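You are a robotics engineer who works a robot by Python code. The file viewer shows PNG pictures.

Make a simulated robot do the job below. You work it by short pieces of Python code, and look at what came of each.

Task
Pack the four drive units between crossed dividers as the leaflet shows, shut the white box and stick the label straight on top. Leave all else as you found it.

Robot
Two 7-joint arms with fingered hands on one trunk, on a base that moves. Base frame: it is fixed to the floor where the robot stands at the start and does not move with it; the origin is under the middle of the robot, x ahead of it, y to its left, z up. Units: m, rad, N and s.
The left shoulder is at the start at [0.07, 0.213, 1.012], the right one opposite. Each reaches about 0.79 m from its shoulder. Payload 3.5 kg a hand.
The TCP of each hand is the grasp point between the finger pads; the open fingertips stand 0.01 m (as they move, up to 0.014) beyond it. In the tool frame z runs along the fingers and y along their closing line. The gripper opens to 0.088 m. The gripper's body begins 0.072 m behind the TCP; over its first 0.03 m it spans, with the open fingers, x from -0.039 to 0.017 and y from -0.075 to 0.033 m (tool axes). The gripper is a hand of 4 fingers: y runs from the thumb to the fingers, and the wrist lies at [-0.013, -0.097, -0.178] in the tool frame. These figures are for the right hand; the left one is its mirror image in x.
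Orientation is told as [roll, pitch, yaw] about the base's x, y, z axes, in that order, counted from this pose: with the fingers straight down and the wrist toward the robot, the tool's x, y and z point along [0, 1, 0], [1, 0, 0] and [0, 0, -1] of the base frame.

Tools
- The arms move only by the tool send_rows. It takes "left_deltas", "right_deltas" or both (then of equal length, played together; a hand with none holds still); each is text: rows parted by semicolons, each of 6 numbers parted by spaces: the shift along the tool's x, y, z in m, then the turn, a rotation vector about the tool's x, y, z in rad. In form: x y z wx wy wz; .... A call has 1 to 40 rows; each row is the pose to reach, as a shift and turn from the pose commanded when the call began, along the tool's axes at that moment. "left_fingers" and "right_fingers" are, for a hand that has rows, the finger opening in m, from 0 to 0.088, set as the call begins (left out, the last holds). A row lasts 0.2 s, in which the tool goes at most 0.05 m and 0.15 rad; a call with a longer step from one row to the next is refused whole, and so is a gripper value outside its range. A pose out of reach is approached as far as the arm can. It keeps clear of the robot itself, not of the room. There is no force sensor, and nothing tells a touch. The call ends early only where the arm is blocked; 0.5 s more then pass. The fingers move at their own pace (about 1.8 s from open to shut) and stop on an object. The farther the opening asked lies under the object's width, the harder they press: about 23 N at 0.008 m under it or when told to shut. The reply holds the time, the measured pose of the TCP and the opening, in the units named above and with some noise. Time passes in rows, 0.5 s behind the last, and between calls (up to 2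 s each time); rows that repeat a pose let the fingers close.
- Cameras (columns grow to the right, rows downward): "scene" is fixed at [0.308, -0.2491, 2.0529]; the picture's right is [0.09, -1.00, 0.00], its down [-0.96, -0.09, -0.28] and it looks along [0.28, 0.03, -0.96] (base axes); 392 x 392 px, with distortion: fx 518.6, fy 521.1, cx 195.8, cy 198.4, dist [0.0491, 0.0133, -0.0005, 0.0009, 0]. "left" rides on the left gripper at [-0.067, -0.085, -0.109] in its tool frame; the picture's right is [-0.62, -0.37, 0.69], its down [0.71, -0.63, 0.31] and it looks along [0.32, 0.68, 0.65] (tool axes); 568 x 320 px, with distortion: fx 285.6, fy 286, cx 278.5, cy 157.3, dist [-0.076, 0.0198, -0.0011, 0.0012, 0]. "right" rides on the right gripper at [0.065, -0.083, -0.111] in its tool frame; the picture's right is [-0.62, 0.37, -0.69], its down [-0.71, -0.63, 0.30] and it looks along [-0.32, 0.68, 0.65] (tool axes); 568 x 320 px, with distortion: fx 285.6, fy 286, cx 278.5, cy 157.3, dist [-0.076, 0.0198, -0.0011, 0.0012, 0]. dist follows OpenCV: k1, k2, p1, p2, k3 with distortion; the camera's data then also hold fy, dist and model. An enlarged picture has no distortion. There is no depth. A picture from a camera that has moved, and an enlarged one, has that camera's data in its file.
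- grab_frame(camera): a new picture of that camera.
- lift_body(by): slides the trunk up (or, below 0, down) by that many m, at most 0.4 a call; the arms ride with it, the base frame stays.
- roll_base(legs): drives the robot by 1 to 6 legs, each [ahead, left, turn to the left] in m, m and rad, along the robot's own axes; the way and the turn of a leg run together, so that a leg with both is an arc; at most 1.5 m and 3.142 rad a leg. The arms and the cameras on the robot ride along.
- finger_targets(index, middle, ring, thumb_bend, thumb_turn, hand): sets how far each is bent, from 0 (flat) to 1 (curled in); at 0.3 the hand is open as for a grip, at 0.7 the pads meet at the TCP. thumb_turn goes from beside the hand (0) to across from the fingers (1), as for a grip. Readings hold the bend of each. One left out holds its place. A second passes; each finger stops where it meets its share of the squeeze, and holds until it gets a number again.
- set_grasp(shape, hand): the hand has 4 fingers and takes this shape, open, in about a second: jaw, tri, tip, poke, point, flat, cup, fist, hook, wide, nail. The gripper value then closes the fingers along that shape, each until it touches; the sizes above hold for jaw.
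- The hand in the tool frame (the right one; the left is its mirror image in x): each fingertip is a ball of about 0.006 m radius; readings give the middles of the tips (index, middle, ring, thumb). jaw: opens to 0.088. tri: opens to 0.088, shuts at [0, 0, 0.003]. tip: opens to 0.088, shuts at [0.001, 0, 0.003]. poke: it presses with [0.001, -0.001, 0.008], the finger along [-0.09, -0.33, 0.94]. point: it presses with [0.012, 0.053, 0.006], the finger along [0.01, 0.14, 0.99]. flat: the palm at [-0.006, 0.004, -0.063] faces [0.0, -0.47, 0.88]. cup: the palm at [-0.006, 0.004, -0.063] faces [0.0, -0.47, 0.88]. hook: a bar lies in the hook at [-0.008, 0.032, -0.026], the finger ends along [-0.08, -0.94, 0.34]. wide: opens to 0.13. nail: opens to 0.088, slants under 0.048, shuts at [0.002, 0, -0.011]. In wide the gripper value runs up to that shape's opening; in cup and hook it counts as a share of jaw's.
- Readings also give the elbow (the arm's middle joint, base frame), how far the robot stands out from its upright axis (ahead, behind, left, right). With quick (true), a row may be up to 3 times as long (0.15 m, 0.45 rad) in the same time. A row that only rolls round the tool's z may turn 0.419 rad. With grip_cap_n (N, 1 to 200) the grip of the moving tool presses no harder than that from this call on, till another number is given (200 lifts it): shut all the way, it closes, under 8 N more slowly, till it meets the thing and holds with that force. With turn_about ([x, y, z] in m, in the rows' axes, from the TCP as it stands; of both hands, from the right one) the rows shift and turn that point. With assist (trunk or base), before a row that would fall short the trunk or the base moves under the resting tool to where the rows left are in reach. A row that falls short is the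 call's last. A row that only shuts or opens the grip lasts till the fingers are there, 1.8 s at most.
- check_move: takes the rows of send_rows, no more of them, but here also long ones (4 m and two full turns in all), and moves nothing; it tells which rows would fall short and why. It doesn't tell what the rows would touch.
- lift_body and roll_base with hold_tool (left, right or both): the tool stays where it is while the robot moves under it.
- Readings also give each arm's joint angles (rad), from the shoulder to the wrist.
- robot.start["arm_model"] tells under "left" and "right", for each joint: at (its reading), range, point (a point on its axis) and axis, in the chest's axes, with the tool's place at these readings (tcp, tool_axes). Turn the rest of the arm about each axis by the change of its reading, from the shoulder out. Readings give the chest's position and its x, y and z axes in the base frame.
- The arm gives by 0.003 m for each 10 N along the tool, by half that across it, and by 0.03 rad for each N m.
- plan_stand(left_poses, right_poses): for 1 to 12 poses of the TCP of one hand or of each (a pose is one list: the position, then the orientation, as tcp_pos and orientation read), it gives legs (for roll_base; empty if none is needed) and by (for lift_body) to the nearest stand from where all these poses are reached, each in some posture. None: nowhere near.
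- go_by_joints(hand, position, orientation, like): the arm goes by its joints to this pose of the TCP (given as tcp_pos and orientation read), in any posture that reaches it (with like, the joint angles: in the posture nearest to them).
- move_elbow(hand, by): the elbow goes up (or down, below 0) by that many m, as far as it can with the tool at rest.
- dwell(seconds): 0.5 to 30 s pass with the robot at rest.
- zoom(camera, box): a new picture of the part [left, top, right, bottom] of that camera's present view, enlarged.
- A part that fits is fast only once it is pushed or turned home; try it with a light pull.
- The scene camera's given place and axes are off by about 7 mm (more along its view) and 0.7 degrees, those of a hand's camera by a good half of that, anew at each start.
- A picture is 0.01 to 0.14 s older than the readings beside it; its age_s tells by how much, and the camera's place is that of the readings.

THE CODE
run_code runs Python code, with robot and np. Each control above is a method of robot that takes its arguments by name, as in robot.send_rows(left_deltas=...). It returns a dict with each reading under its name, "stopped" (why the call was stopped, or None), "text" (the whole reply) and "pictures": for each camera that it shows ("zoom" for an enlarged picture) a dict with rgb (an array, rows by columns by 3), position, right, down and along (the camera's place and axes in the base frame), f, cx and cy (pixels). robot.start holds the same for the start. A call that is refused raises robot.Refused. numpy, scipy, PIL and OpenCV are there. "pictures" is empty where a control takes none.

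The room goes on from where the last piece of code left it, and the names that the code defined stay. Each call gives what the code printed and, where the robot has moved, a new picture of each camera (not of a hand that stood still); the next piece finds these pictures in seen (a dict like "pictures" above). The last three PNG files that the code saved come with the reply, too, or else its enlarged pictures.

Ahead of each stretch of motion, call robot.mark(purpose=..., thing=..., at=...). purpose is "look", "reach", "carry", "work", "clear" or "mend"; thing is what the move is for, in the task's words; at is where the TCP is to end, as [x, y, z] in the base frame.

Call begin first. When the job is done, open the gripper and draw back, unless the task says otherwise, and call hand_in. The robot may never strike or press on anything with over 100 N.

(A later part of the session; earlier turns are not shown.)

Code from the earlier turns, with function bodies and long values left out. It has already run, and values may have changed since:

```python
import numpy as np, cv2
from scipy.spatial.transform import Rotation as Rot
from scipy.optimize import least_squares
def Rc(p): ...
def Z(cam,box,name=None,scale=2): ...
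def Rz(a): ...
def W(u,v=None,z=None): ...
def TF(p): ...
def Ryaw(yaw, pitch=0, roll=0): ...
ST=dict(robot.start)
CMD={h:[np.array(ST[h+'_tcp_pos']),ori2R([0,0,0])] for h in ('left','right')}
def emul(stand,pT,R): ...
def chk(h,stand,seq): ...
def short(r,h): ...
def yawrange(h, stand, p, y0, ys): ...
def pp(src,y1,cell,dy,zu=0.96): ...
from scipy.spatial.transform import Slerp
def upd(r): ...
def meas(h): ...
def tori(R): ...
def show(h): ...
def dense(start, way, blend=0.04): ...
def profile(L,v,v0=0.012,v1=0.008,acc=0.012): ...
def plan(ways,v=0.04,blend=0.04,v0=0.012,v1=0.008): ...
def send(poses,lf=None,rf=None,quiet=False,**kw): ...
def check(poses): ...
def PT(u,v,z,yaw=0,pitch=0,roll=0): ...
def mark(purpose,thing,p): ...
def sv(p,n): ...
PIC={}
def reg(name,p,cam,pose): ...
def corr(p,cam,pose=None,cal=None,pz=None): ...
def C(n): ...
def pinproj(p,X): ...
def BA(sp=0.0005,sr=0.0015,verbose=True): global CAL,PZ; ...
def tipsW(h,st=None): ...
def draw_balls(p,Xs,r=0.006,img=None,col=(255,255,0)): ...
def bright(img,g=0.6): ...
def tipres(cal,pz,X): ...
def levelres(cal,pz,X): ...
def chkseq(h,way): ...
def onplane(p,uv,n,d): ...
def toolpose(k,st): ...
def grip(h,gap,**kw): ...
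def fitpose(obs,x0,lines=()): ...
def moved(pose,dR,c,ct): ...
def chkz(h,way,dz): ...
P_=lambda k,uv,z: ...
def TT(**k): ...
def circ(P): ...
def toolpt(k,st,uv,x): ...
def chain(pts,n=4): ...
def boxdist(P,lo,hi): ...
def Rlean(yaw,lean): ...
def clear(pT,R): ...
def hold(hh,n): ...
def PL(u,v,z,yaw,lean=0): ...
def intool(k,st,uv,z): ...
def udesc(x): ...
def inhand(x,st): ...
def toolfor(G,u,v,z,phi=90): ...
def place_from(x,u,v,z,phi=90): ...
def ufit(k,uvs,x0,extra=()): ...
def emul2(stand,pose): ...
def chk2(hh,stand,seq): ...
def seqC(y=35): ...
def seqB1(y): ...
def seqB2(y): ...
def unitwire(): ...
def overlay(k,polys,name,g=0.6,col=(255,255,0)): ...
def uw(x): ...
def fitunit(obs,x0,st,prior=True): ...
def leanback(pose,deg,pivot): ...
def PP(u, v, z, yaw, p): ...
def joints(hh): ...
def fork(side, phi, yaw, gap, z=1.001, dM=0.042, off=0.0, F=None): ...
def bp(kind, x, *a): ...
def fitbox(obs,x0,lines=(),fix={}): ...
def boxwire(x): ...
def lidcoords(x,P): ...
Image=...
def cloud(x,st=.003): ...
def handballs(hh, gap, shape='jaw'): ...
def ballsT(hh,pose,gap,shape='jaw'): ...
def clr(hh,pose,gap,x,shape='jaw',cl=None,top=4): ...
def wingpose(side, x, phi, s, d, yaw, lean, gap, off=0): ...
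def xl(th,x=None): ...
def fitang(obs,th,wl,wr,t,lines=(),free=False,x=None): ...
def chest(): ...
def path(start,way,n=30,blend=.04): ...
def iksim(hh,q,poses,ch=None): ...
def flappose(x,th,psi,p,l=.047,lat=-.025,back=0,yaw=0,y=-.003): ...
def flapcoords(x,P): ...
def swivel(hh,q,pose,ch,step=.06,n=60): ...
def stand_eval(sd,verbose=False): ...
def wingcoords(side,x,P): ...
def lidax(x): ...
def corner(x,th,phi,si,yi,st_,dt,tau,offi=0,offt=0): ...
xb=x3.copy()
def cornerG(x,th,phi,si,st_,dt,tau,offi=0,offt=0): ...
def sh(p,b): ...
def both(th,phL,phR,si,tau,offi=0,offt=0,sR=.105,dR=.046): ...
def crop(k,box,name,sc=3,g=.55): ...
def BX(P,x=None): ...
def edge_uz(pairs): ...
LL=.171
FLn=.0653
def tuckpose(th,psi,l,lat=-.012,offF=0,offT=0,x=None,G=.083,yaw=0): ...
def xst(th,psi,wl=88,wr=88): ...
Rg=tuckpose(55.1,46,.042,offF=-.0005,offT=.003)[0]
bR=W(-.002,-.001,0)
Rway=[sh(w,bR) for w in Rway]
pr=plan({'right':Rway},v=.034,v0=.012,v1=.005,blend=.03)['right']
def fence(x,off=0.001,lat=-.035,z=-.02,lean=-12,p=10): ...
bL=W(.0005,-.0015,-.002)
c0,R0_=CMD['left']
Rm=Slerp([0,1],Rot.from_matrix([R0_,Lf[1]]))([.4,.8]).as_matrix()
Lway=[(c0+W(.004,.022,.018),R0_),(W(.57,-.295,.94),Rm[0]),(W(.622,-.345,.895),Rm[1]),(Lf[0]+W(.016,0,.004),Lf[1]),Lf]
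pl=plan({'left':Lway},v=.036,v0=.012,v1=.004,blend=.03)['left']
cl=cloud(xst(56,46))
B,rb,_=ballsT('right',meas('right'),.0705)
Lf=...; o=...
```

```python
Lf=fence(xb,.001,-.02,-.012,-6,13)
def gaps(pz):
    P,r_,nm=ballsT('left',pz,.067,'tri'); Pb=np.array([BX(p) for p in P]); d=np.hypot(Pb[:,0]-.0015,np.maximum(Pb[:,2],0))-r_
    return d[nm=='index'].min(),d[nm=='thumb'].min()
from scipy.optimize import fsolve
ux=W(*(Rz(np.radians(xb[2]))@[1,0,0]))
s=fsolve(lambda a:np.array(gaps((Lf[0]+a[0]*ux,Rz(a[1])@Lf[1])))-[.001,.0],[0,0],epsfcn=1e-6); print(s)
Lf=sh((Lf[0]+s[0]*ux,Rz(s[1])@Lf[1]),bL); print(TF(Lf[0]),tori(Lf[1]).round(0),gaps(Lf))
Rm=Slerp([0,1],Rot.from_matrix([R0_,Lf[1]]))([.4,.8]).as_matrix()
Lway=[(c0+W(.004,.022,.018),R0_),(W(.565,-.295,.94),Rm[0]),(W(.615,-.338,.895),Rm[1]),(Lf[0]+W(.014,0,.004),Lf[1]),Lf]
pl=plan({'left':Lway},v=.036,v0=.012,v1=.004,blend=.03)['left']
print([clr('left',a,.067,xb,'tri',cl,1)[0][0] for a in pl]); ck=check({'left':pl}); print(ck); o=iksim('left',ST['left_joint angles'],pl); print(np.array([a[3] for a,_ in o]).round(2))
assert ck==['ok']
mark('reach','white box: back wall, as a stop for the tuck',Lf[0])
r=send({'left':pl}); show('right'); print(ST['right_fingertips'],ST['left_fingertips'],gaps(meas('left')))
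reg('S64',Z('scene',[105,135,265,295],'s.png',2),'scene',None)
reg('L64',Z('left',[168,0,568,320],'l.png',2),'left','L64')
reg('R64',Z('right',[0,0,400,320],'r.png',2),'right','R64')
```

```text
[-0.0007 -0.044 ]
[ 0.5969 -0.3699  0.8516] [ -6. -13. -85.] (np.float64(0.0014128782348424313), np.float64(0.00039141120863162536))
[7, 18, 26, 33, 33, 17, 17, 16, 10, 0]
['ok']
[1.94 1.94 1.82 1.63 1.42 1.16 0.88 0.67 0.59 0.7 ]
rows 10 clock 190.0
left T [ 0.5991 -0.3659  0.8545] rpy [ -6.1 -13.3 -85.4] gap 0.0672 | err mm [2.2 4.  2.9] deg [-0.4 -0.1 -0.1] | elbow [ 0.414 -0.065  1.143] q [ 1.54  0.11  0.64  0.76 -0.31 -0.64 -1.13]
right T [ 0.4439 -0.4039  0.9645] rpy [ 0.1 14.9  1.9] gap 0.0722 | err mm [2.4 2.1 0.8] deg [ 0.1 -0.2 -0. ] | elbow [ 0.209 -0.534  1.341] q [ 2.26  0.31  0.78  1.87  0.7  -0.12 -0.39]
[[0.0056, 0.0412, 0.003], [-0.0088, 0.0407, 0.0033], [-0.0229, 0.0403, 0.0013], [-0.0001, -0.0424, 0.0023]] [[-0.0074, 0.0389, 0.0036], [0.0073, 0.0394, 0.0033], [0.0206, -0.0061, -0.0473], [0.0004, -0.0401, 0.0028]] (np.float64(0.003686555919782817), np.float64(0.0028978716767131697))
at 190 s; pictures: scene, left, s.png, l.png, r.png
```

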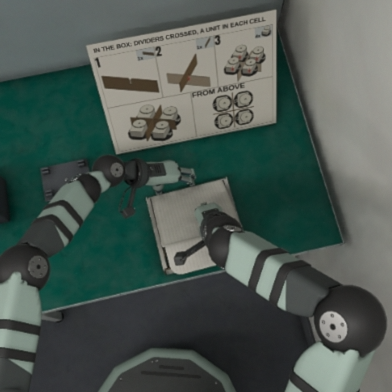

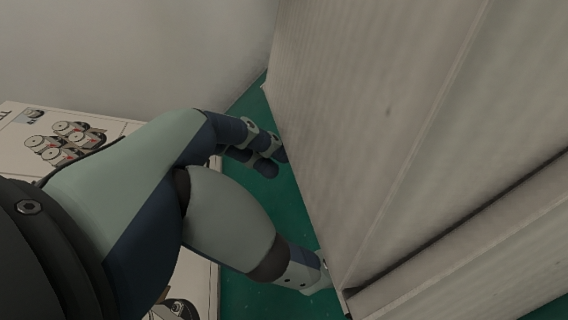

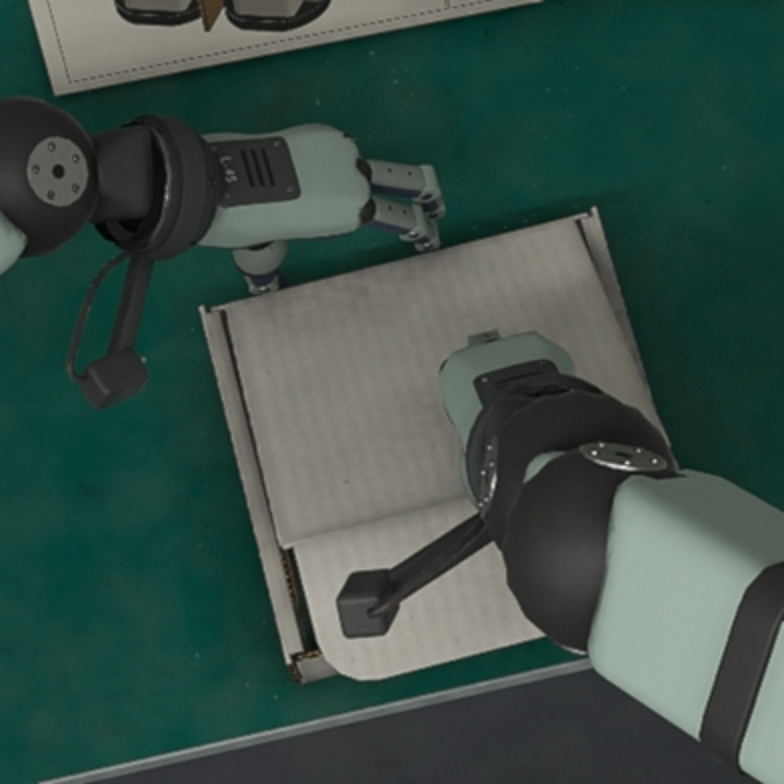

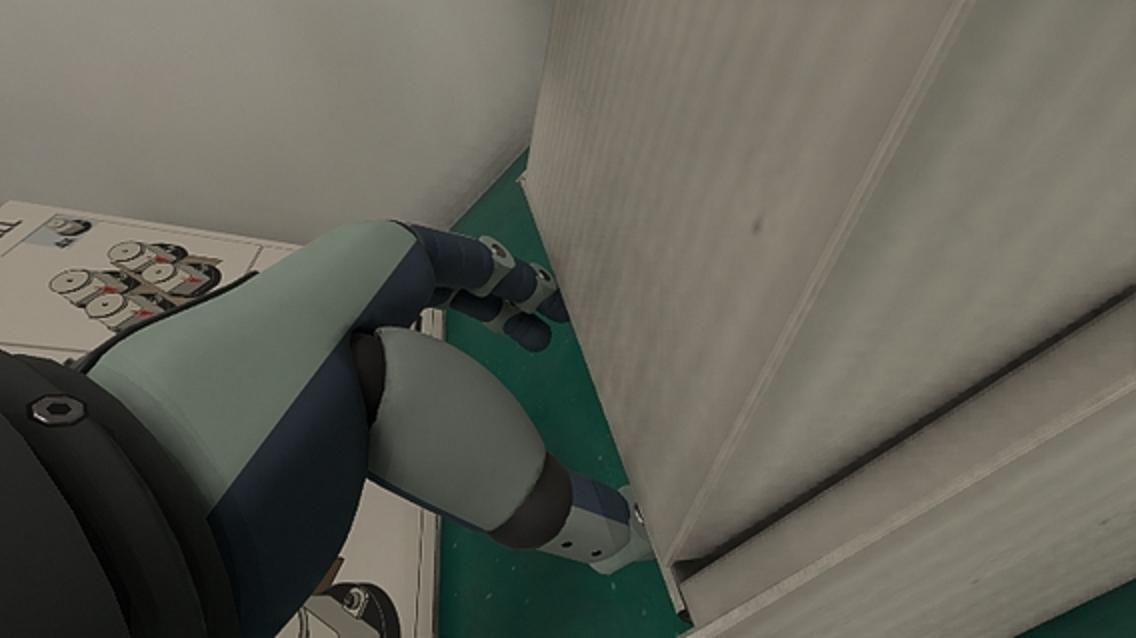

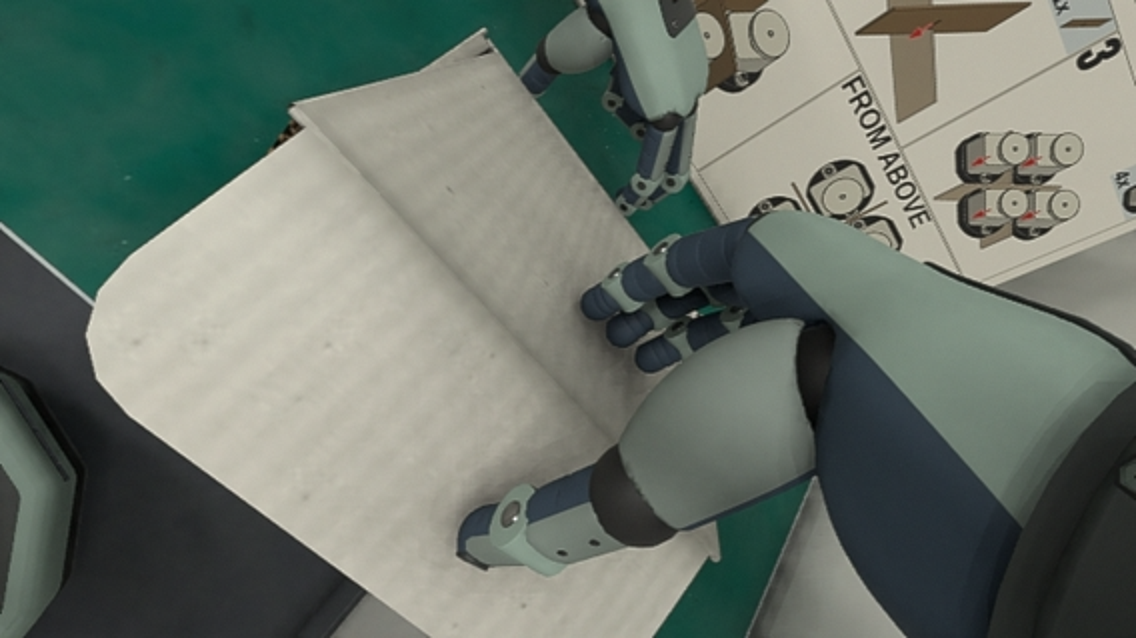

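```python
bR=W(-.002,-.002,-.0005)
KS=[(56.2,48,.043,-.011),(56.5,56,.043,-.008),(57,66,.043,-.005),(57.5,76,.043,-.002),(58,85,.043,.0)]
pr=[sh(tuckpose(*k)[0],bR) for k in KS]
pl=[sh(CMD['left'],W(-.003*min(1,(i+1)/2),-.001,-.001)) for i in range(len(pr))]
print([round(1000*np.linalg.norm(b[0]-a[0])) for a,b in zip([CMD['right']]+pr,pr)]); assert check({'left':pl,'right':pr})==['ok','ok']
mark('work','white box: fold the tuck flap in',pr[-1][0])
r=send({'left':pl,'right':pr}); print(ST['right_fingertips'],gaps(meas('left')))
reg('S65',Z('scene',[105,135,265,295],'s.png',2),'scene',None)
reg('R65',Z('right',[0,0,400,320],'r.png',2),'right','R65')
```

```text
[6, 5, 7, 7, 7]
rows 5 clock 191.5
left T [ 0.5958 -0.3681  0.854 ] rpy [ -6.1 -13.3 -85.3] gap 0.0675 | err mm [2.  2.7 3.4] deg [-0.4 -0.1 -0.1] | elbow [ 0.416 -0.063  1.144] q [ 1.55  0.11  0.63  0.78 -0.31 -0.62 -1.13]
right T [ 0.4469 -0.3941  0.9366] rpy [ 0.2 -3.4  2. ] gap 0.0684 | err mm [-1.1  0.6 -0.9] deg [0.2 0.2 0.2] | elbow [ 0.207 -0.557  1.318] q [ 2.19  0.39  0.75  2.1   0.58  0.43 -0.37]
[[0.0056, 0.0412, 0.003], [-0.0088, 0.0407, 0.0033], [-0.0229, 0.0403, 0.0013], [-0.0012, -0.0431, 0.002]] (np.float64(0.0004261805024403757), np.float64(-0.00048684687013974236))
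at 191 s; pictures: scene, right, s.png, r.png
```

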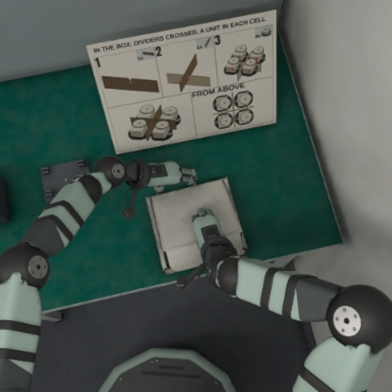

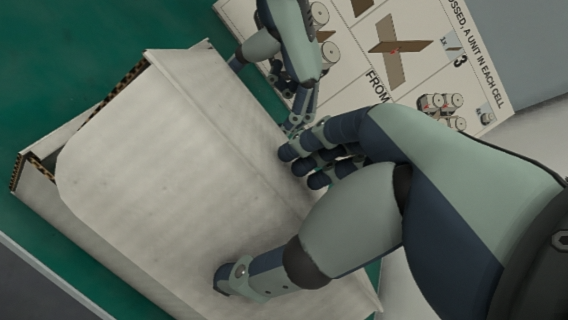

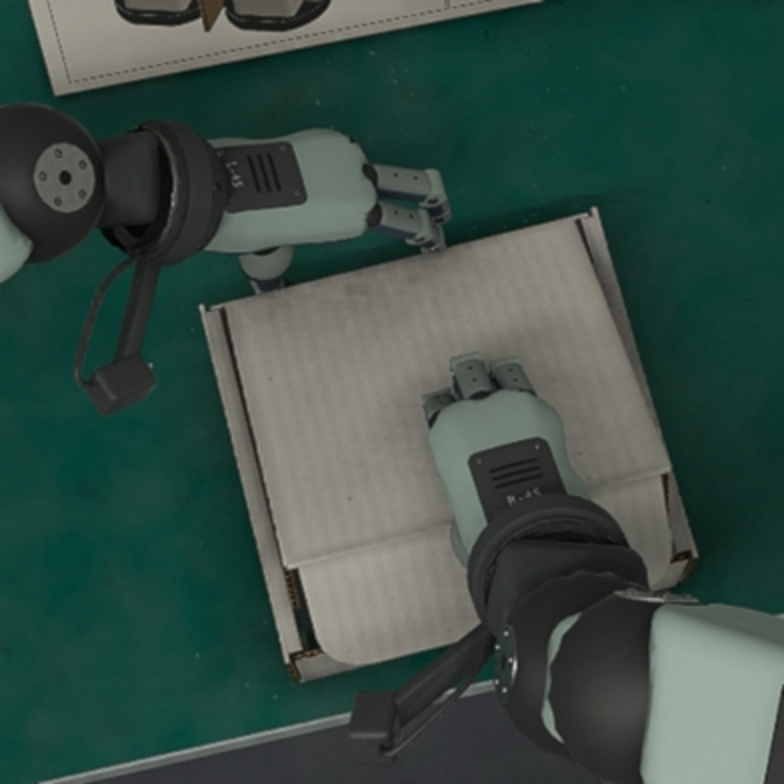

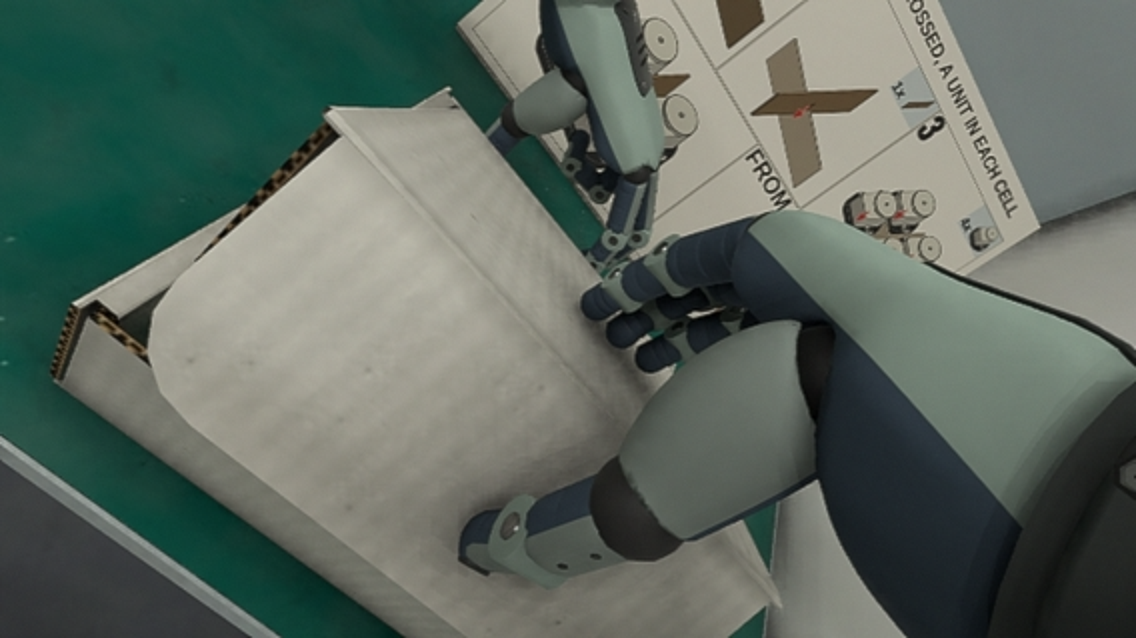

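```python
def state(lidL,tip):
    b=BX(TT(**lidL)[0]); th=np.degrees(np.arctan2(-b[0],b[2])); e,f=edge_uz(tip)
    cr=np.array([-LL*np.sin(np.radians(th)),LL*np.cos(np.radians(th))]); d=e-cr; a=np.degrees(np.arctan2(-d[0],d[1]))%360
    print('lid corner',b.round(4),'theta %.1f'%th,'tip edge',e,f,'len %.4f psi %.1f'%(np.linalg.norm(d),a-th+1.3)); return th,a-th+1.3
th,psi=state(dict(S65=(285,567),R65=(327,110)),[('S65',(350,663)),('S65',(450,643)),('R65',(230,455)),('R65',(380,580))])
x_=xst(th,psi); print(lidcoords(x_,TF(tipsW('right')))[:3],flapcoords(x_,TF(tipsW('right')))[3])
```

```text
lid corner [-0.1493  0.0886  0.0877] theta 59.6 tip edge [-0.1892  0.0307] [-3.1  3.1 -4.5  5. ] len 0.0698 psi 85.0
[[ 0.1161  0.0044 -0.0061]
 [ 0.1162 -0.01   -0.0056]
 [ 0.1176 -0.0241 -0.007 ]] [ 0.0413 -0.0026 -0.0131]
at 191 s; pictures: none, as the robot has not moved
```

```python
def tipuz(th,psi,n=.0015):
    t=np.radians(th); a=np.radians(th+psi); return np.array([-(LL*np.sin(t)+FLn*np.sin(a)-n*np.cos(a)),LL*np.cos(t)+FLn*np.cos(a)+n*np.sin(a)])
def lres(k,uv,a,x=None):
    x=xb if x is None else x
    A=pinproj(C(k),W(bp('b',x,a[0],.03,a[1]))); B=pinproj(C(k),W(bp('b',x,a[0],-.03,a[1]))); d=(B-A)/np.linalg.norm(B-A); e=np.array(uv)-A; return d[0]*e[1]-d[1]*e[0]
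def psifit(th,pairs,p0):
    for grp in sorted(set(k for k,_ in pairs)):
        s=least_squares(lambda a:[lres(k,uv,tipuz(th,a[0])) for k,uv in pairs if k==grp],[p0]); print(grp,'psi %.1f'%s.x[0],np.round(s.fun,1),'tip',tipuz(th,s.x[0]).round(4))
psifit(59.6,[('S65',(350,663)),('S65',(450,643)),('R65',(230,455)),('R65',(380,580))],80)
psifit(55.1,[('S62',(400,668)),('S62',(620,610)),('R62',(100,127)),('R62',(330,297)),('L62',(800,66)),('L62',(835,104))],46)
x_=xst(59.6,79); print(flapcoords(x_,TF(tipsW('right')))[3]); overlay('R65',boxwire(x_),'r.png',.9)
```

```text
R65 psi 79.7 [-4.5  5. ] tip [-0.1912  0.038 ]
S65 psi 80.9 [-3.1  3.1] tip [-0.1902  0.0371]
L62 psi 44.5 [ 0.2 -0.2] tip [-0.2049  0.0884]
R62 psi 45.6 [-1.6  1.8] tip [-0.2047  0.0872]
S62 psi 52.4 [-0.1  0.1] tip [-0.203   0.0796]
[ 0.0423 -0.0026 -0.0087]
at 191 s; pictures: r.png
```

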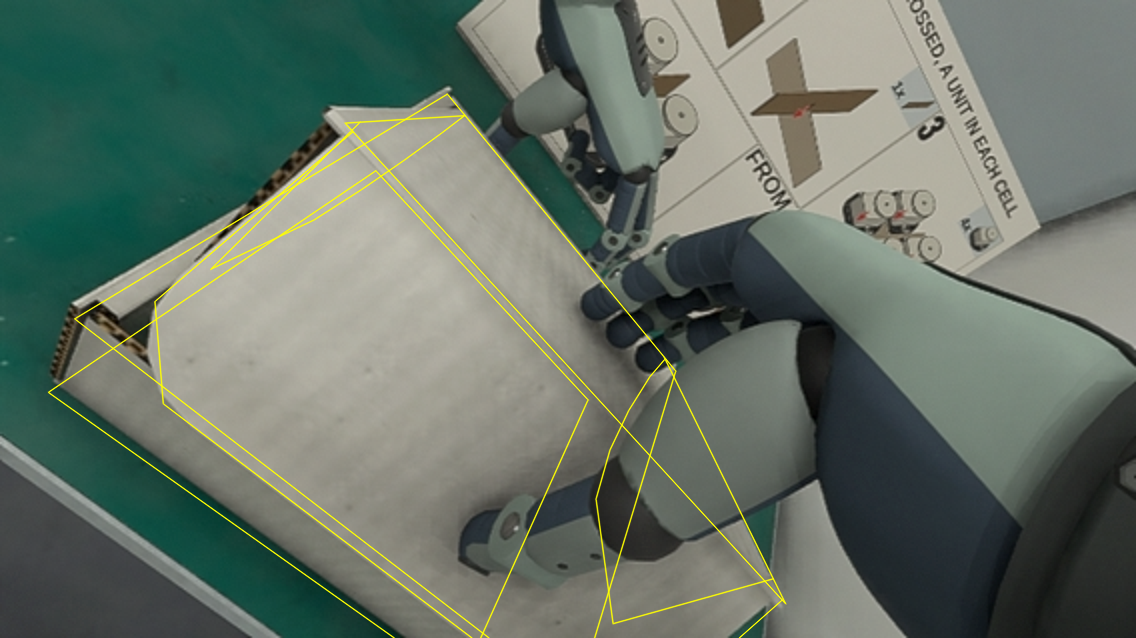

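```python
bR=W(0,-.001,0)
KS=[(60,87,.043,.0),(60.5,94,.043,.0),(61.5,100,.0425,.0),(63,104,.042,.0)]
pr=[sh(tuckpose(*k,offF=.002,offT=-.0005)[0],bR) for k in KS]
print([round(1000*np.linalg.norm(b[0]-a[0])) for a,b in zip([CMD['right']]+pr,pr)]); assert check({'right':pr})==['ok']
mark('work','white box: fold the tuck flap in',pr[-1][0])
r=send({'right':pr}); show('left'); print(ST['right_fingertips'],gaps(meas('left')))
reg('S66',Z('scene',[105,135,265,295],'s.png',2),'scene',None)
reg('R66',Z('right',[0,0,400,320],'r.png',2),'right','R66')
```

```text
[4, 5, 5, 5]
rows 4 clock 192.8
right T [ 0.4577 -0.3914  0.9205] rpy [ -0.3 -10.5   2.3] gap 0.0692 | err mm [ 0.4  2.1 -0. ] deg [-0.3  0.2  0.3] | elbow [ 0.217 -0.561  1.298] q [ 2.11  0.39  0.72  2.12  0.48  0.64 -0.44]
left T [ 0.5964 -0.3679  0.8543] rpy [ -6.1 -13.3 -85.3] gap 0.0669 | err mm [2.6 3.  3.7] deg [-0.4 -0.1 -0. ] | elbow [ 0.415 -0.062  1.144] q [ 1.55  0.11  0.63  0.78 -0.3  -0.62 -1.13]
[[0.0056, 0.0412, 0.003], [-0.0088, 0.0407, 0.0033], [-0.0229, 0.0403, 0.0013], [0.0009, -0.0433, 0.0017]] (np.float64(0.0010778347224058883), np.float64(0.00013619629937645233))
at 193 s; pictures: scene, right, s.png, r.png
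```

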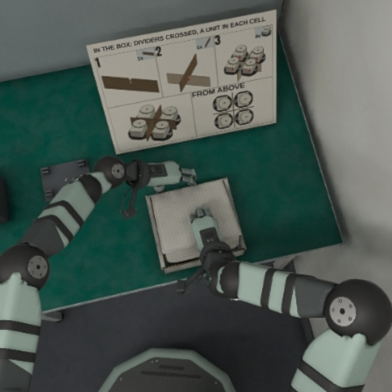

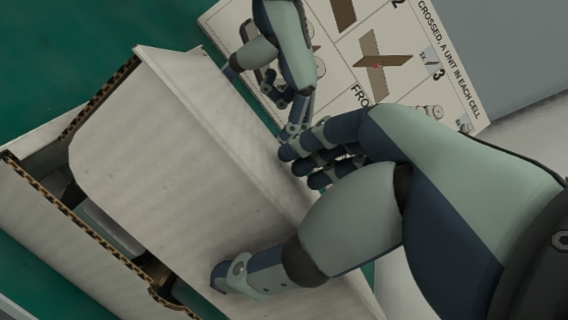

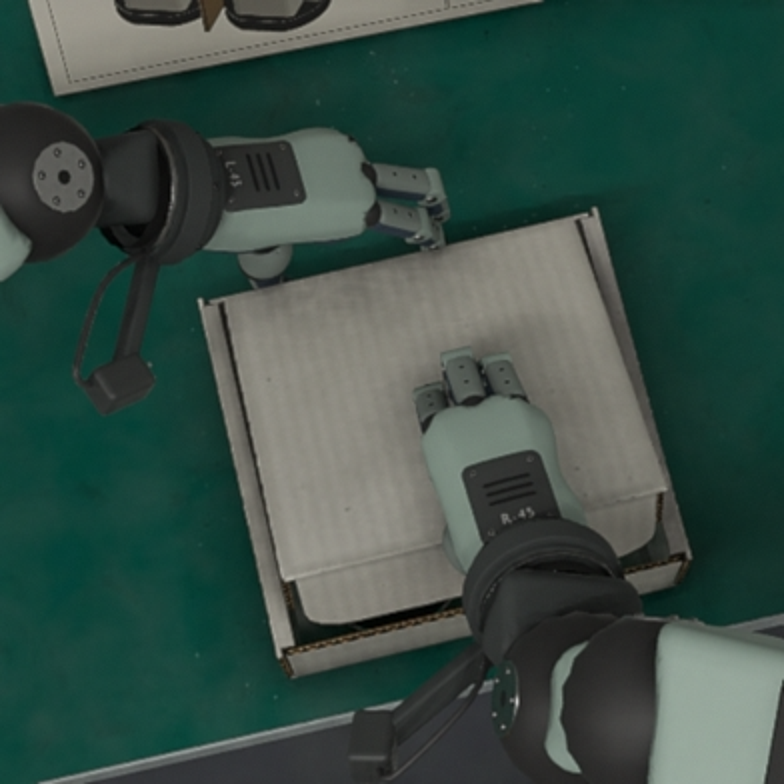

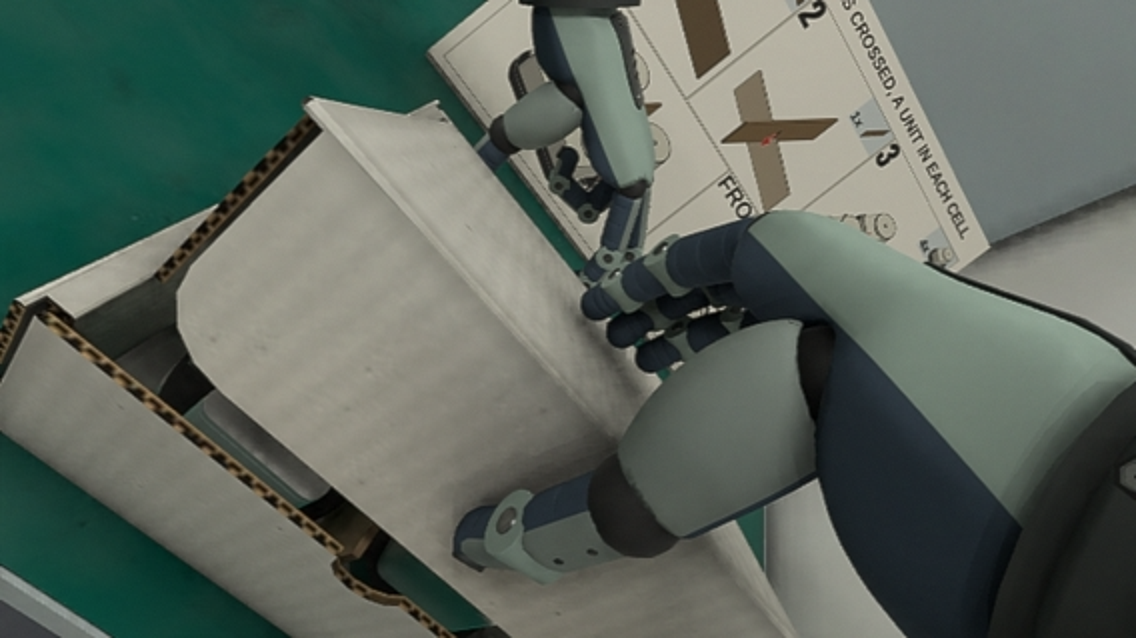

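```python
def rigid(k0,uv0,k1,uv1,x):
    A=np.array([P_(k0,u,.872)[:2] for u in uv0]); B=np.array([P_(k1,u,.872)[:2] for u in uv1]); a,b=A.mean(0),B.mean(0)
    an=np.arctan2(np.sum((A-a)[:,0]*(B-b)[:,1]-(A-a)[:,1]*(B-b)[:,0]),np.sum((A-a)*(B-b))); R=Rz(an)[:2,:2]
    x=x.copy(); x[:2]=R@(x[:2]-a)+b; x[2]+=np.degrees(an); print('rigid',x[:3],'res mm',(((A-a)@R.T+b-B)*1000).round(1).tolist()); return x
xb62=xb.copy()
xb=rigid('S62',[(200,306),(596,206),(287,661),(698,554)],'S66',[(198,299),(596,208),(279,657),(691,557)],xb62)
b=BX(TT(S66=(283,581),R66=(306,102))[0]); th=np.degrees(np.arctan2(-b[0],b[2])); print(b,th)
psifit(th,[('S66',(340,624)),('S66',(450,600)),('R66',(250,423)),('R66',(450,588))],100)
print('wall inner edge',[BX(P_(k,uv,.871)).round(4) for k,uv in(('S66',(330,639)),('S66',(440,612)),('S66',(650,563)),('R66',(120,369)),('R66',(300,512)))])
print('wall outer edge',[BX(P_(k,uv,.871)).round(4) for k,uv in(('S66',(330,646)),('S66',(440,619)),('R66',(112,378)),('R66',(291,521)))])
x_=xst(th,101); print(lidcoords(x_,TF(tipsW('right')))[:3],flapcoords(x_,TF(tipsW('right')))[3])
```

```text
rigid [ 0.5862 -0.3882  0.7796] res mm [[-0.6, -0.1], [0.3, -0.2], [0.4, 0.3], [-0.1, -0.1]]
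[-0.1554  0.0871  0.0766] 63.77088242663145
R66 psi 104.5 [ 0.5 -0.5] tip [-0.1681  0.0119]
S66 psi 103.2 [-1.3  1.3] tip [-0.1696  0.0123]
wall inner edge [array([-0.1724,  0.0746, -0.001 ]), array([-0.1723,  0.0221, -0.001 ]), array([-0.1732, -0.0784, -0.001 ]), array([-0.1708,  0.0774, -0.001 ]), array([-0.1708,  0.0263, -0.001 ])]
wall outer edge [array([-0.1756,  0.0753, -0.001 ]), array([-0.1754,  0.0229, -0.001 ]), array([-0.1732,  0.0768, -0.001 ]), array([-0.1737,  0.0266, -0.001 ])]
[[ 0.1021  0.0052 -0.0088]
 [ 0.102  -0.0092 -0.0085]
 [ 0.1033 -0.0233 -0.0101]] [ 0.0398 -0.0016 -0.0082]
at 193 s; pictures: none, as the robot has not moved
```

```python
KS=[(64.8,105.3,.041,.0),(66.8,106,.0405,.0),(69,106,.04,.0),(71.2,105,.039,.0),(73,103.5,.038,.0)]
pr=[sh(tuckpose(*k,offF=.002,offT=-.0005)[0],bR) for k in KS]
print([round(1000*np.linalg.norm(b[0]-a[0])) for a,b in zip([CMD['right']]+pr,pr)],TF(pr[0][0]-CMD['right'][0])); assert check({'right':pr})==['ok']
mark('work','white box: tuck the flap behind the front wall',pr[-1][0])
r=send({'right':pr}); print(ST['right_fingertips'])
reg('S67',Z('scene',[105,135,265,295],'s.png',2),'scene',None)
reg('R67',Z('right',[0,0,400,320],'r.png',2),'right','R67')
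```

```text
[5, 5, 5, 5, 4] [ 0.0009  0.0026 -0.004 ]
rows 5 clock 194.3
right T [ 0.4548 -0.3893  0.9014] rpy [  0.2 -17.7   0.8] gap 0.0678 | err mm [2.1 1.7 2. ] deg [ 0.2 -0.3  0.1] | elbow [ 0.224 -0.566  1.271] q [ 2.01  0.4   0.66  2.16  0.32  0.9  -0.53]
[[0.0048, 0.0412, 0.0035], [-0.0097, 0.0419, 0.0026], [-0.0229, 0.0403, 0.0013], [-0.0005, -0.0406, 0.0017]]
at 194 s; pictures: scene, right, s.png, r.png
```

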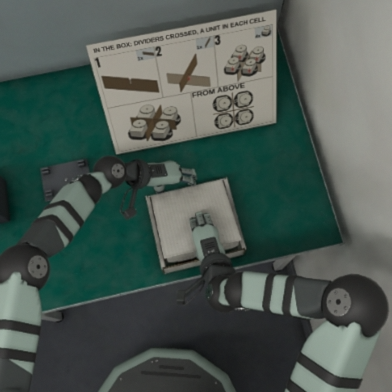

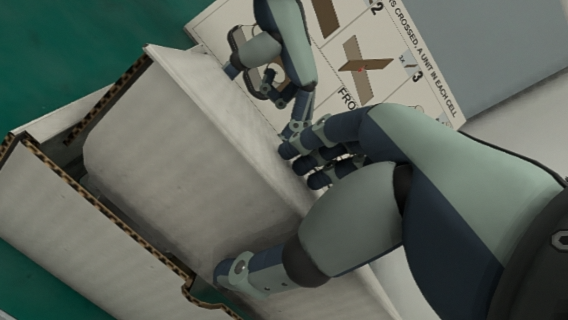

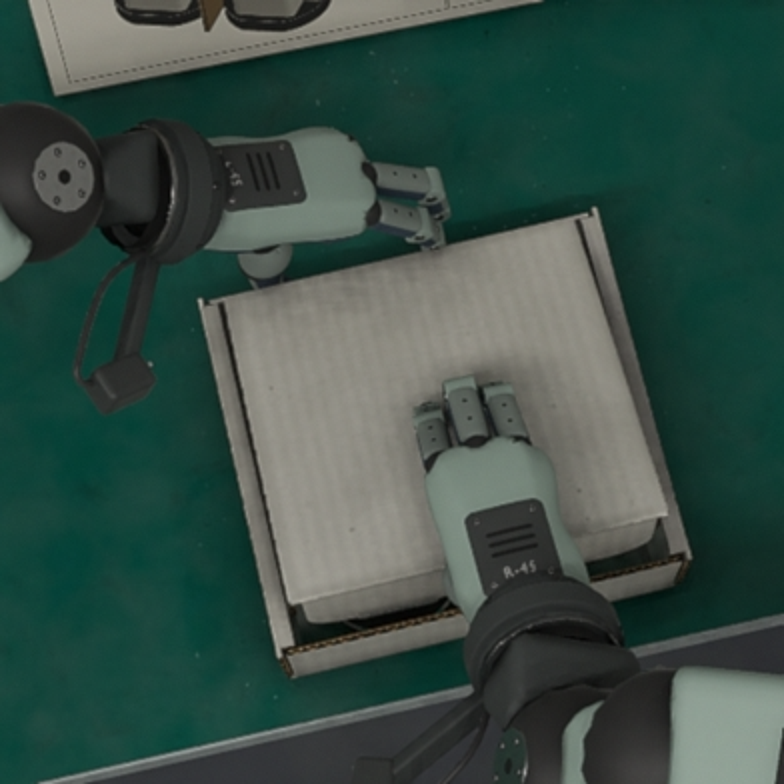

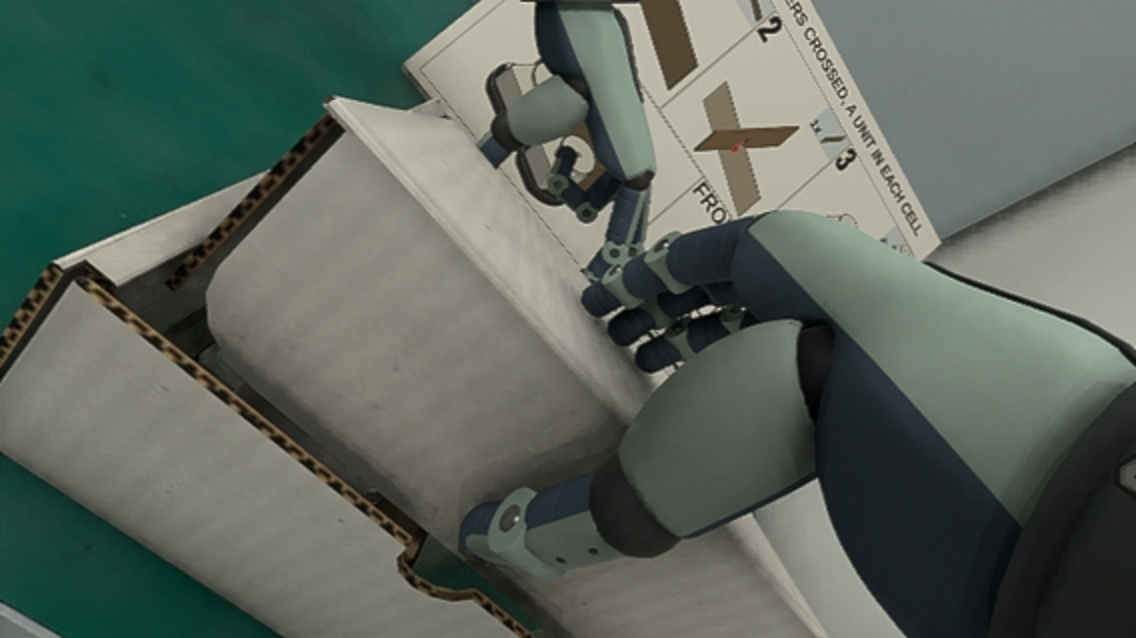

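```python
b=BX(TT(S67=(287,605),R67=(326,103))[0]); th=np.degrees(np.arctan2(-b[0],b[2])); print(b,th)
psifit(th,[('S67',(340,622)),('S67',(440,598)),('R67',(280,410)),('R67',(420,523))],108)
x_=xst(th,108); print(lidcoords(x_,TF(tipsW('right')))[:3],flapcoords(x_,TF(tipsW('right')))[3],BX(TF(tipsW('right'))[3]))
print(edge_uz([('S67',(340,622)),('S67',(440,598)),('R67',(280,410)),('R67',(420,523))]))
```

```text
[-0.1622  0.0877  0.0559] 70.97646932683338
R67 psi 110.0 [ 0.5 -0.6] tip [-0.162  -0.0096]
S67 psi 107.9 [-0.1  0.1] tip [-0.1644 -0.0095]
[[ 0.0987  0.0055 -0.0068]
 [ 0.0986 -0.009  -0.0079]
 [ 0.1007 -0.0222 -0.008 ]] [ 0.0401  0.0001 -0.0081] [-0.1696  0.0001  0.0154]
(array([-0.1651, -0.0052]), array([-0.1,  0.1,  0.5, -0.6]))
at 194 s; pictures: none, as the robot has not moved
```

```python
def lidpush(th,s,p,lat=0,x=None,off=0):
    x=xb if x is None else x; t=np.radians(th); F=s*np.array([np.sin(t),np.cos(t)])+(.0075+off)*np.array([-np.cos(t),np.sin(t)])
    R=PP(0,0,0,x[2],p)[1]; return (W(bp('b',x,-F[0],lat-.002,F[1]))-R@np.array([-.002,.0412,.003]),R)
bR=W(-.001,-.0015,-.001)
KS=[(71.3,.102,17.3),(72.3,.106,17),(74,.110,16.3),(77,.114,15.5),(80,.117,15)]
pr=[sh(lidpush(*k),bR) for k in KS]
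print([(1000*TF(b[0]-a[0])).round().tolist() for a,b in zip([CMD['right']]+pr,pr)],[clr('right',p_,.0705,xst(k[0],100),top=9) for p_,k in zip(pr,KS)][-1]); assert check({'right':pr})==['ok']
mark('work','white box: push the lid down',pr[-1][0])
r=send({'right':pr}); print(ST['right_fingertips'])
reg('S68',Z('scene',[105,135,265,295],'s.png',2),'scene',None)
reg('R68',Z('right',[0,0,400,320],'r.png',2),'right','R68')
```

```text
[[-2.0, -1.0, 2.0], [-5.0, -0.0, -0.0], [-5.0, -0.0, -1.0], [-6.0, -0.0, -4.0], [-5.0, -0.0, -5.0]] [(-1, 'index', 'lid'), (0, 'middle', 'lid'), (2, 'ring', 'lid'), (11, 'thumb', 'box'), (19, 'thumb', 't'), (28, 'thumb', 'lid'), (43, 'index', 't'), (44, 'ring', 't'), (45, 'middle', 't')]
rows 5 clock 195.8
right T [ 0.4317 -0.3888  0.8912] rpy [  0.2 -15.5   0.7] gap 0.0701 | err mm [1.  3.  0.3] deg [ 0.2 -0.5 -0. ] | elbow [ 0.225 -0.568  1.269] q [ 2.01  0.4   0.64  2.22  0.35  0.92 -0.5 ]
[[0.0049, 0.041, 0.0027], [-0.0087, 0.0423, 0.0031], [-0.0229, 0.0403, 0.0013], [0.0, -0.0404, 0.0031]]
at 196 s; pictures: scene, right, s.png, r.png
```

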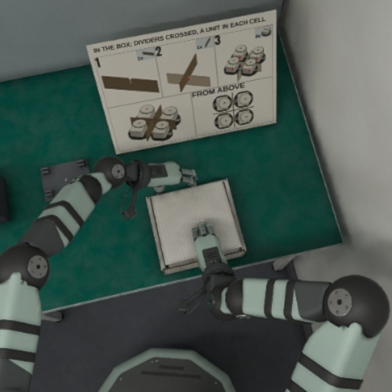

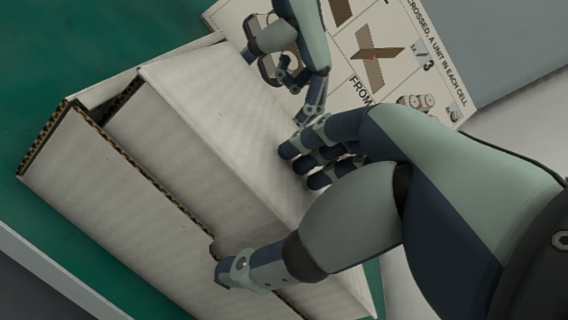

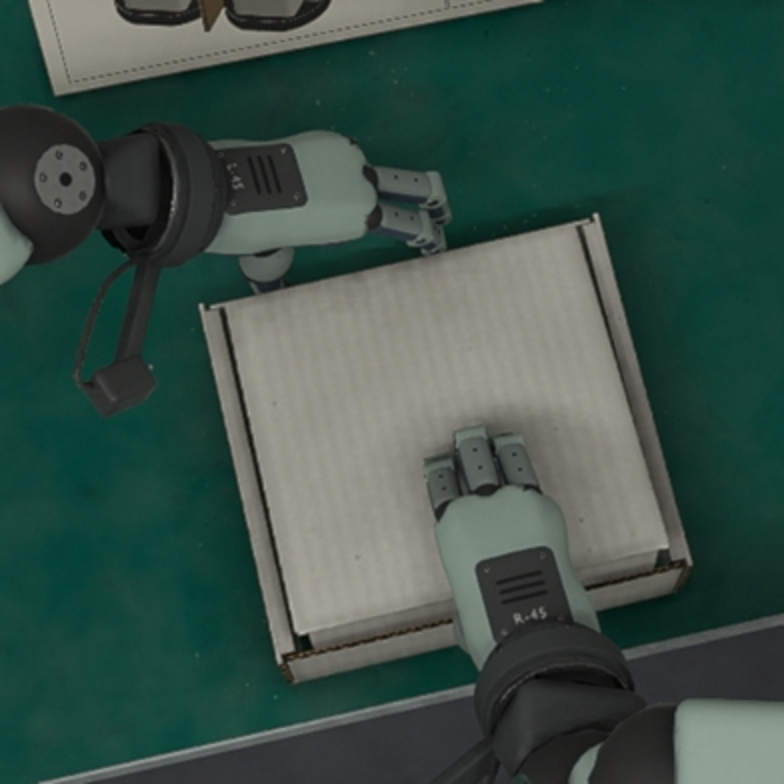

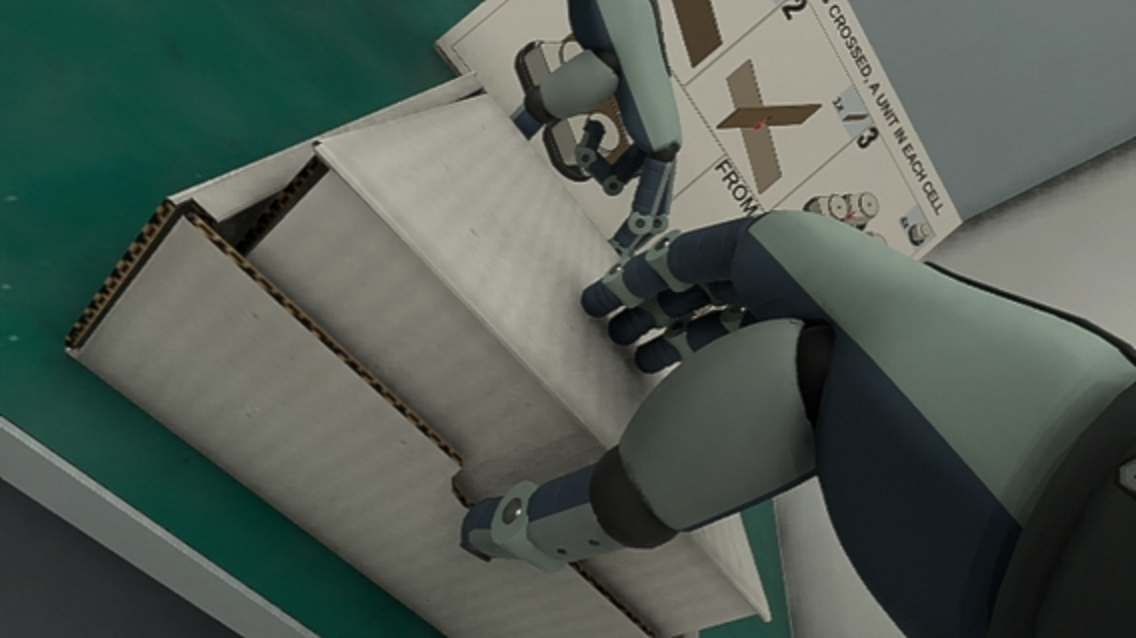

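```python
xb=rigid('S66',[(198,299),(596,208),(279,657),(691,557)],'S68',[(199,305),(598,213),(279,663),(692,563)],xb)
bR=W(-.001,-.003,-.0005)
KS=[(82.5,.117,15),(85.5,.117,15),(88,.117,15),(90,.117,15),(91.5,.117,15),(92.3,.117,15)]
pr=[sh(lidpush(*k),bR) for k in KS]
print([(1000*TF(b[0]-a[0])).round().tolist() for a,b in zip([CMD['right']]+pr,pr)]); assert check({'right':pr})==['ok']
mark('work','white box: press the lid home',pr[-1][0])
r=send({'right':pr}); print(ST['right_fingertips'],[BX(p).round(4) for p in TF(tipsW('right'))])
reg('S69',Z('scene',[105,135,265,295],'s.png',2),'scene',None)
reg('R69',Z('right',[0,0,400,320],'r.png',2),'right','R69')
reg('L69',Z('left',[168,0,568,320],'l.png',2),'left','L69')
```

```text
rigid [ 0.5834 -0.3881  0.7225] res mm [[0.3, -0.1], [-0.2, 0.4], [-0.0, -0.3], [-0.1, -0.0]]
[[-4.0, -1.0, -4.0], [-1.0, -0.0, -6.0], [-1.0, -0.0, -5.0], [-0.0, -0.0, -4.0], [-0.0, -0.0, -3.0], [-0.0, -0.0, -2.0]]
rows 6 clock 197.2
right T [ 0.4261 -0.3907  0.8691] rpy [  0.2 -15.5   0.8] gap 0.0705 | err mm [1.4 2.4 2.6] deg [ 0.2 -0.5  0.1] | elbow [ 0.228 -0.575  1.248] q [ 1.94  0.41  0.6   2.19  0.22  0.97 -0.63]
[[0.0052, 0.0401, 0.0041], [-0.0103, 0.0413, 0.0034], [-0.0229, 0.0403, 0.0013], [0.0002, -0.0416, 0.0025]] [array([-0.1177,  0.0046,  0.0039]), array([-0.1166, -0.0109,  0.0048]), array([-0.1181, -0.0235,  0.0065]), array([-0.1968, -0.0005, -0.0164])]
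at 197 s; pictures: scene, right, s.png, r.png, l.png
```

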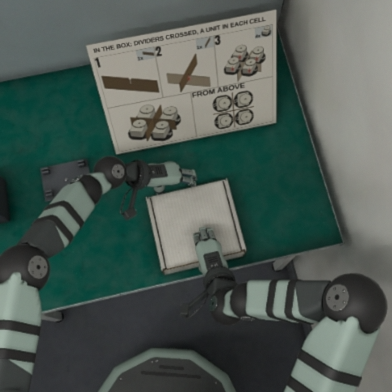

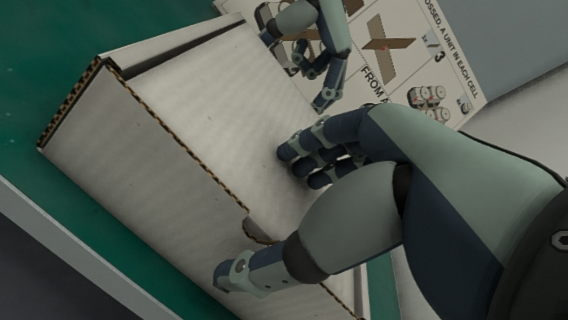

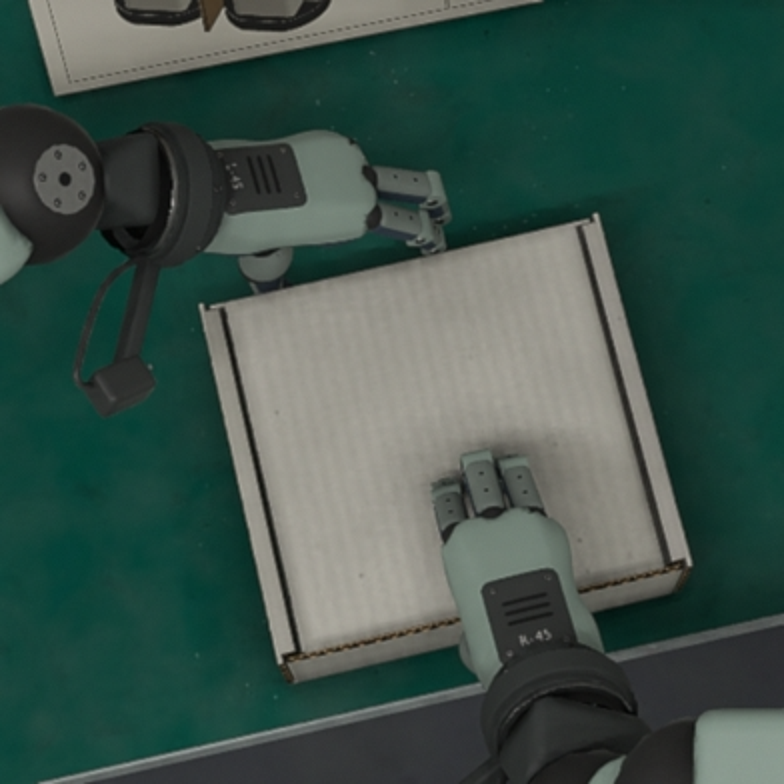

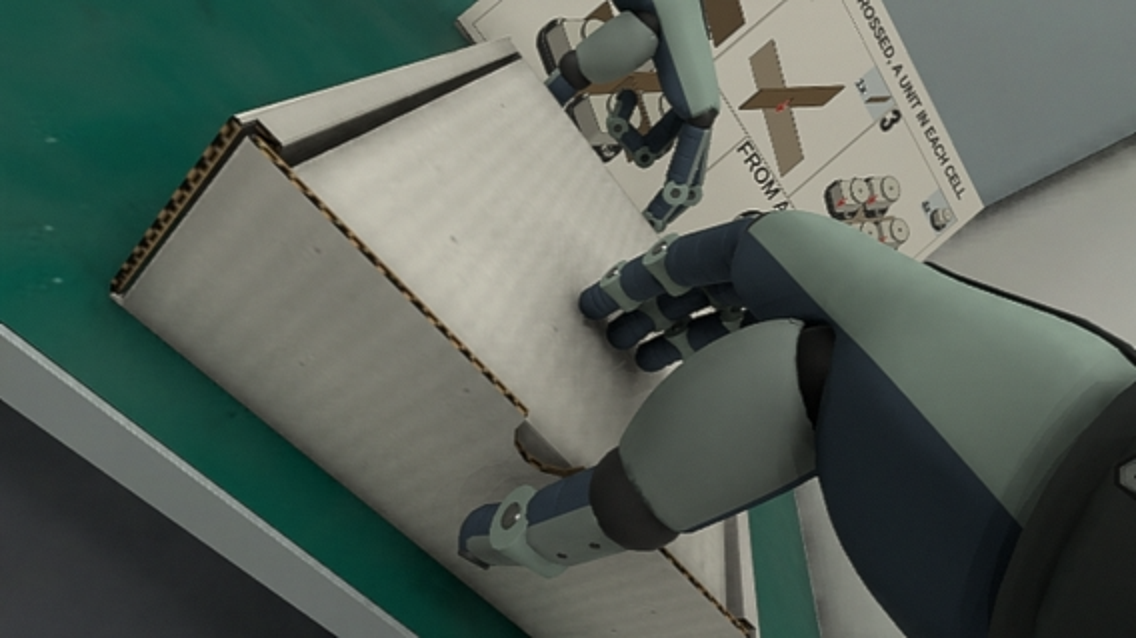

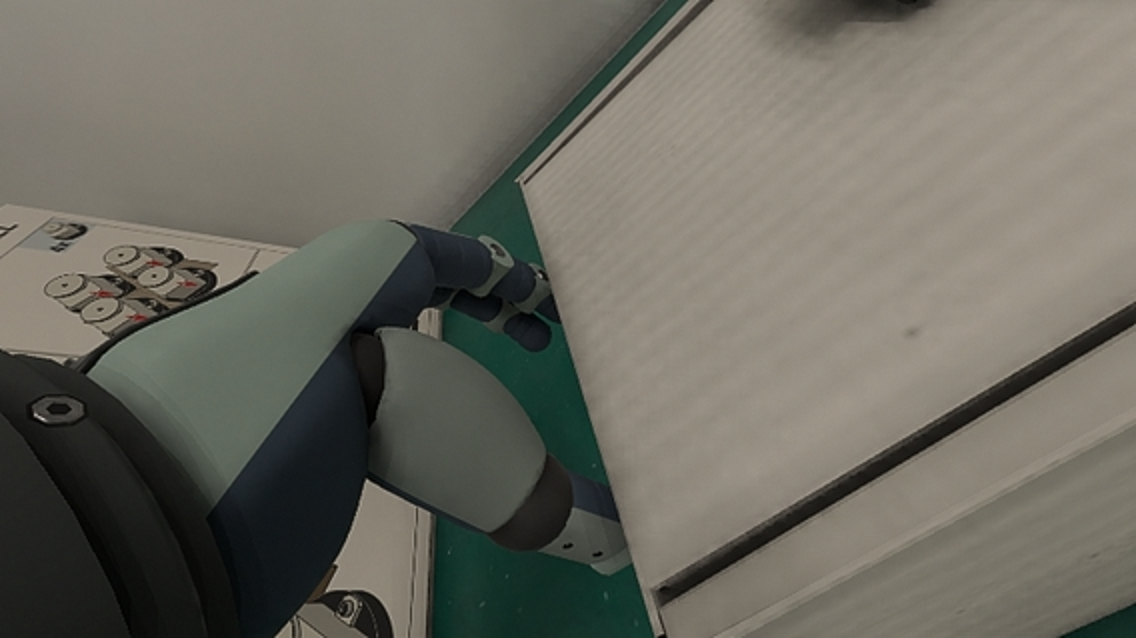

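```python
print([k for k in PIC if 'lab' in k])
for k,n in(('L1_lab','a.png'),('L1_lab2','b.png'),('L2_lab','c.png')):
    Image.fromarray(PIC[k][0]['rgb']).save(n); print(k,TF(C(k)['position']),PIC[k][0]['rgb'].shape)
for uv in[(502,113),(342,263),(773,417),(531,580)]: print(P_('L1_lab',uv,.870))
```

```text
['L1_lab', 'L1_lab2', 'L2_lab']
L1_lab [0.5382 0.0403 1.115 ] (638, 1136, 3)
L1_lab2 [0.5382 0.0403 1.115 ] (638, 1136, 3)
L2_lab [ 0.5578 -0.1803  1.1153] (638, 1136, 3)
[0.7041 0.0705 0.87  ]
[0.7062 0.1472 0.87  ]
[0.589  0.0729 0.87  ]
[0.5911 0.149  0.87  ]
at 197 s; pictures: a.png, b.png, c.png
```

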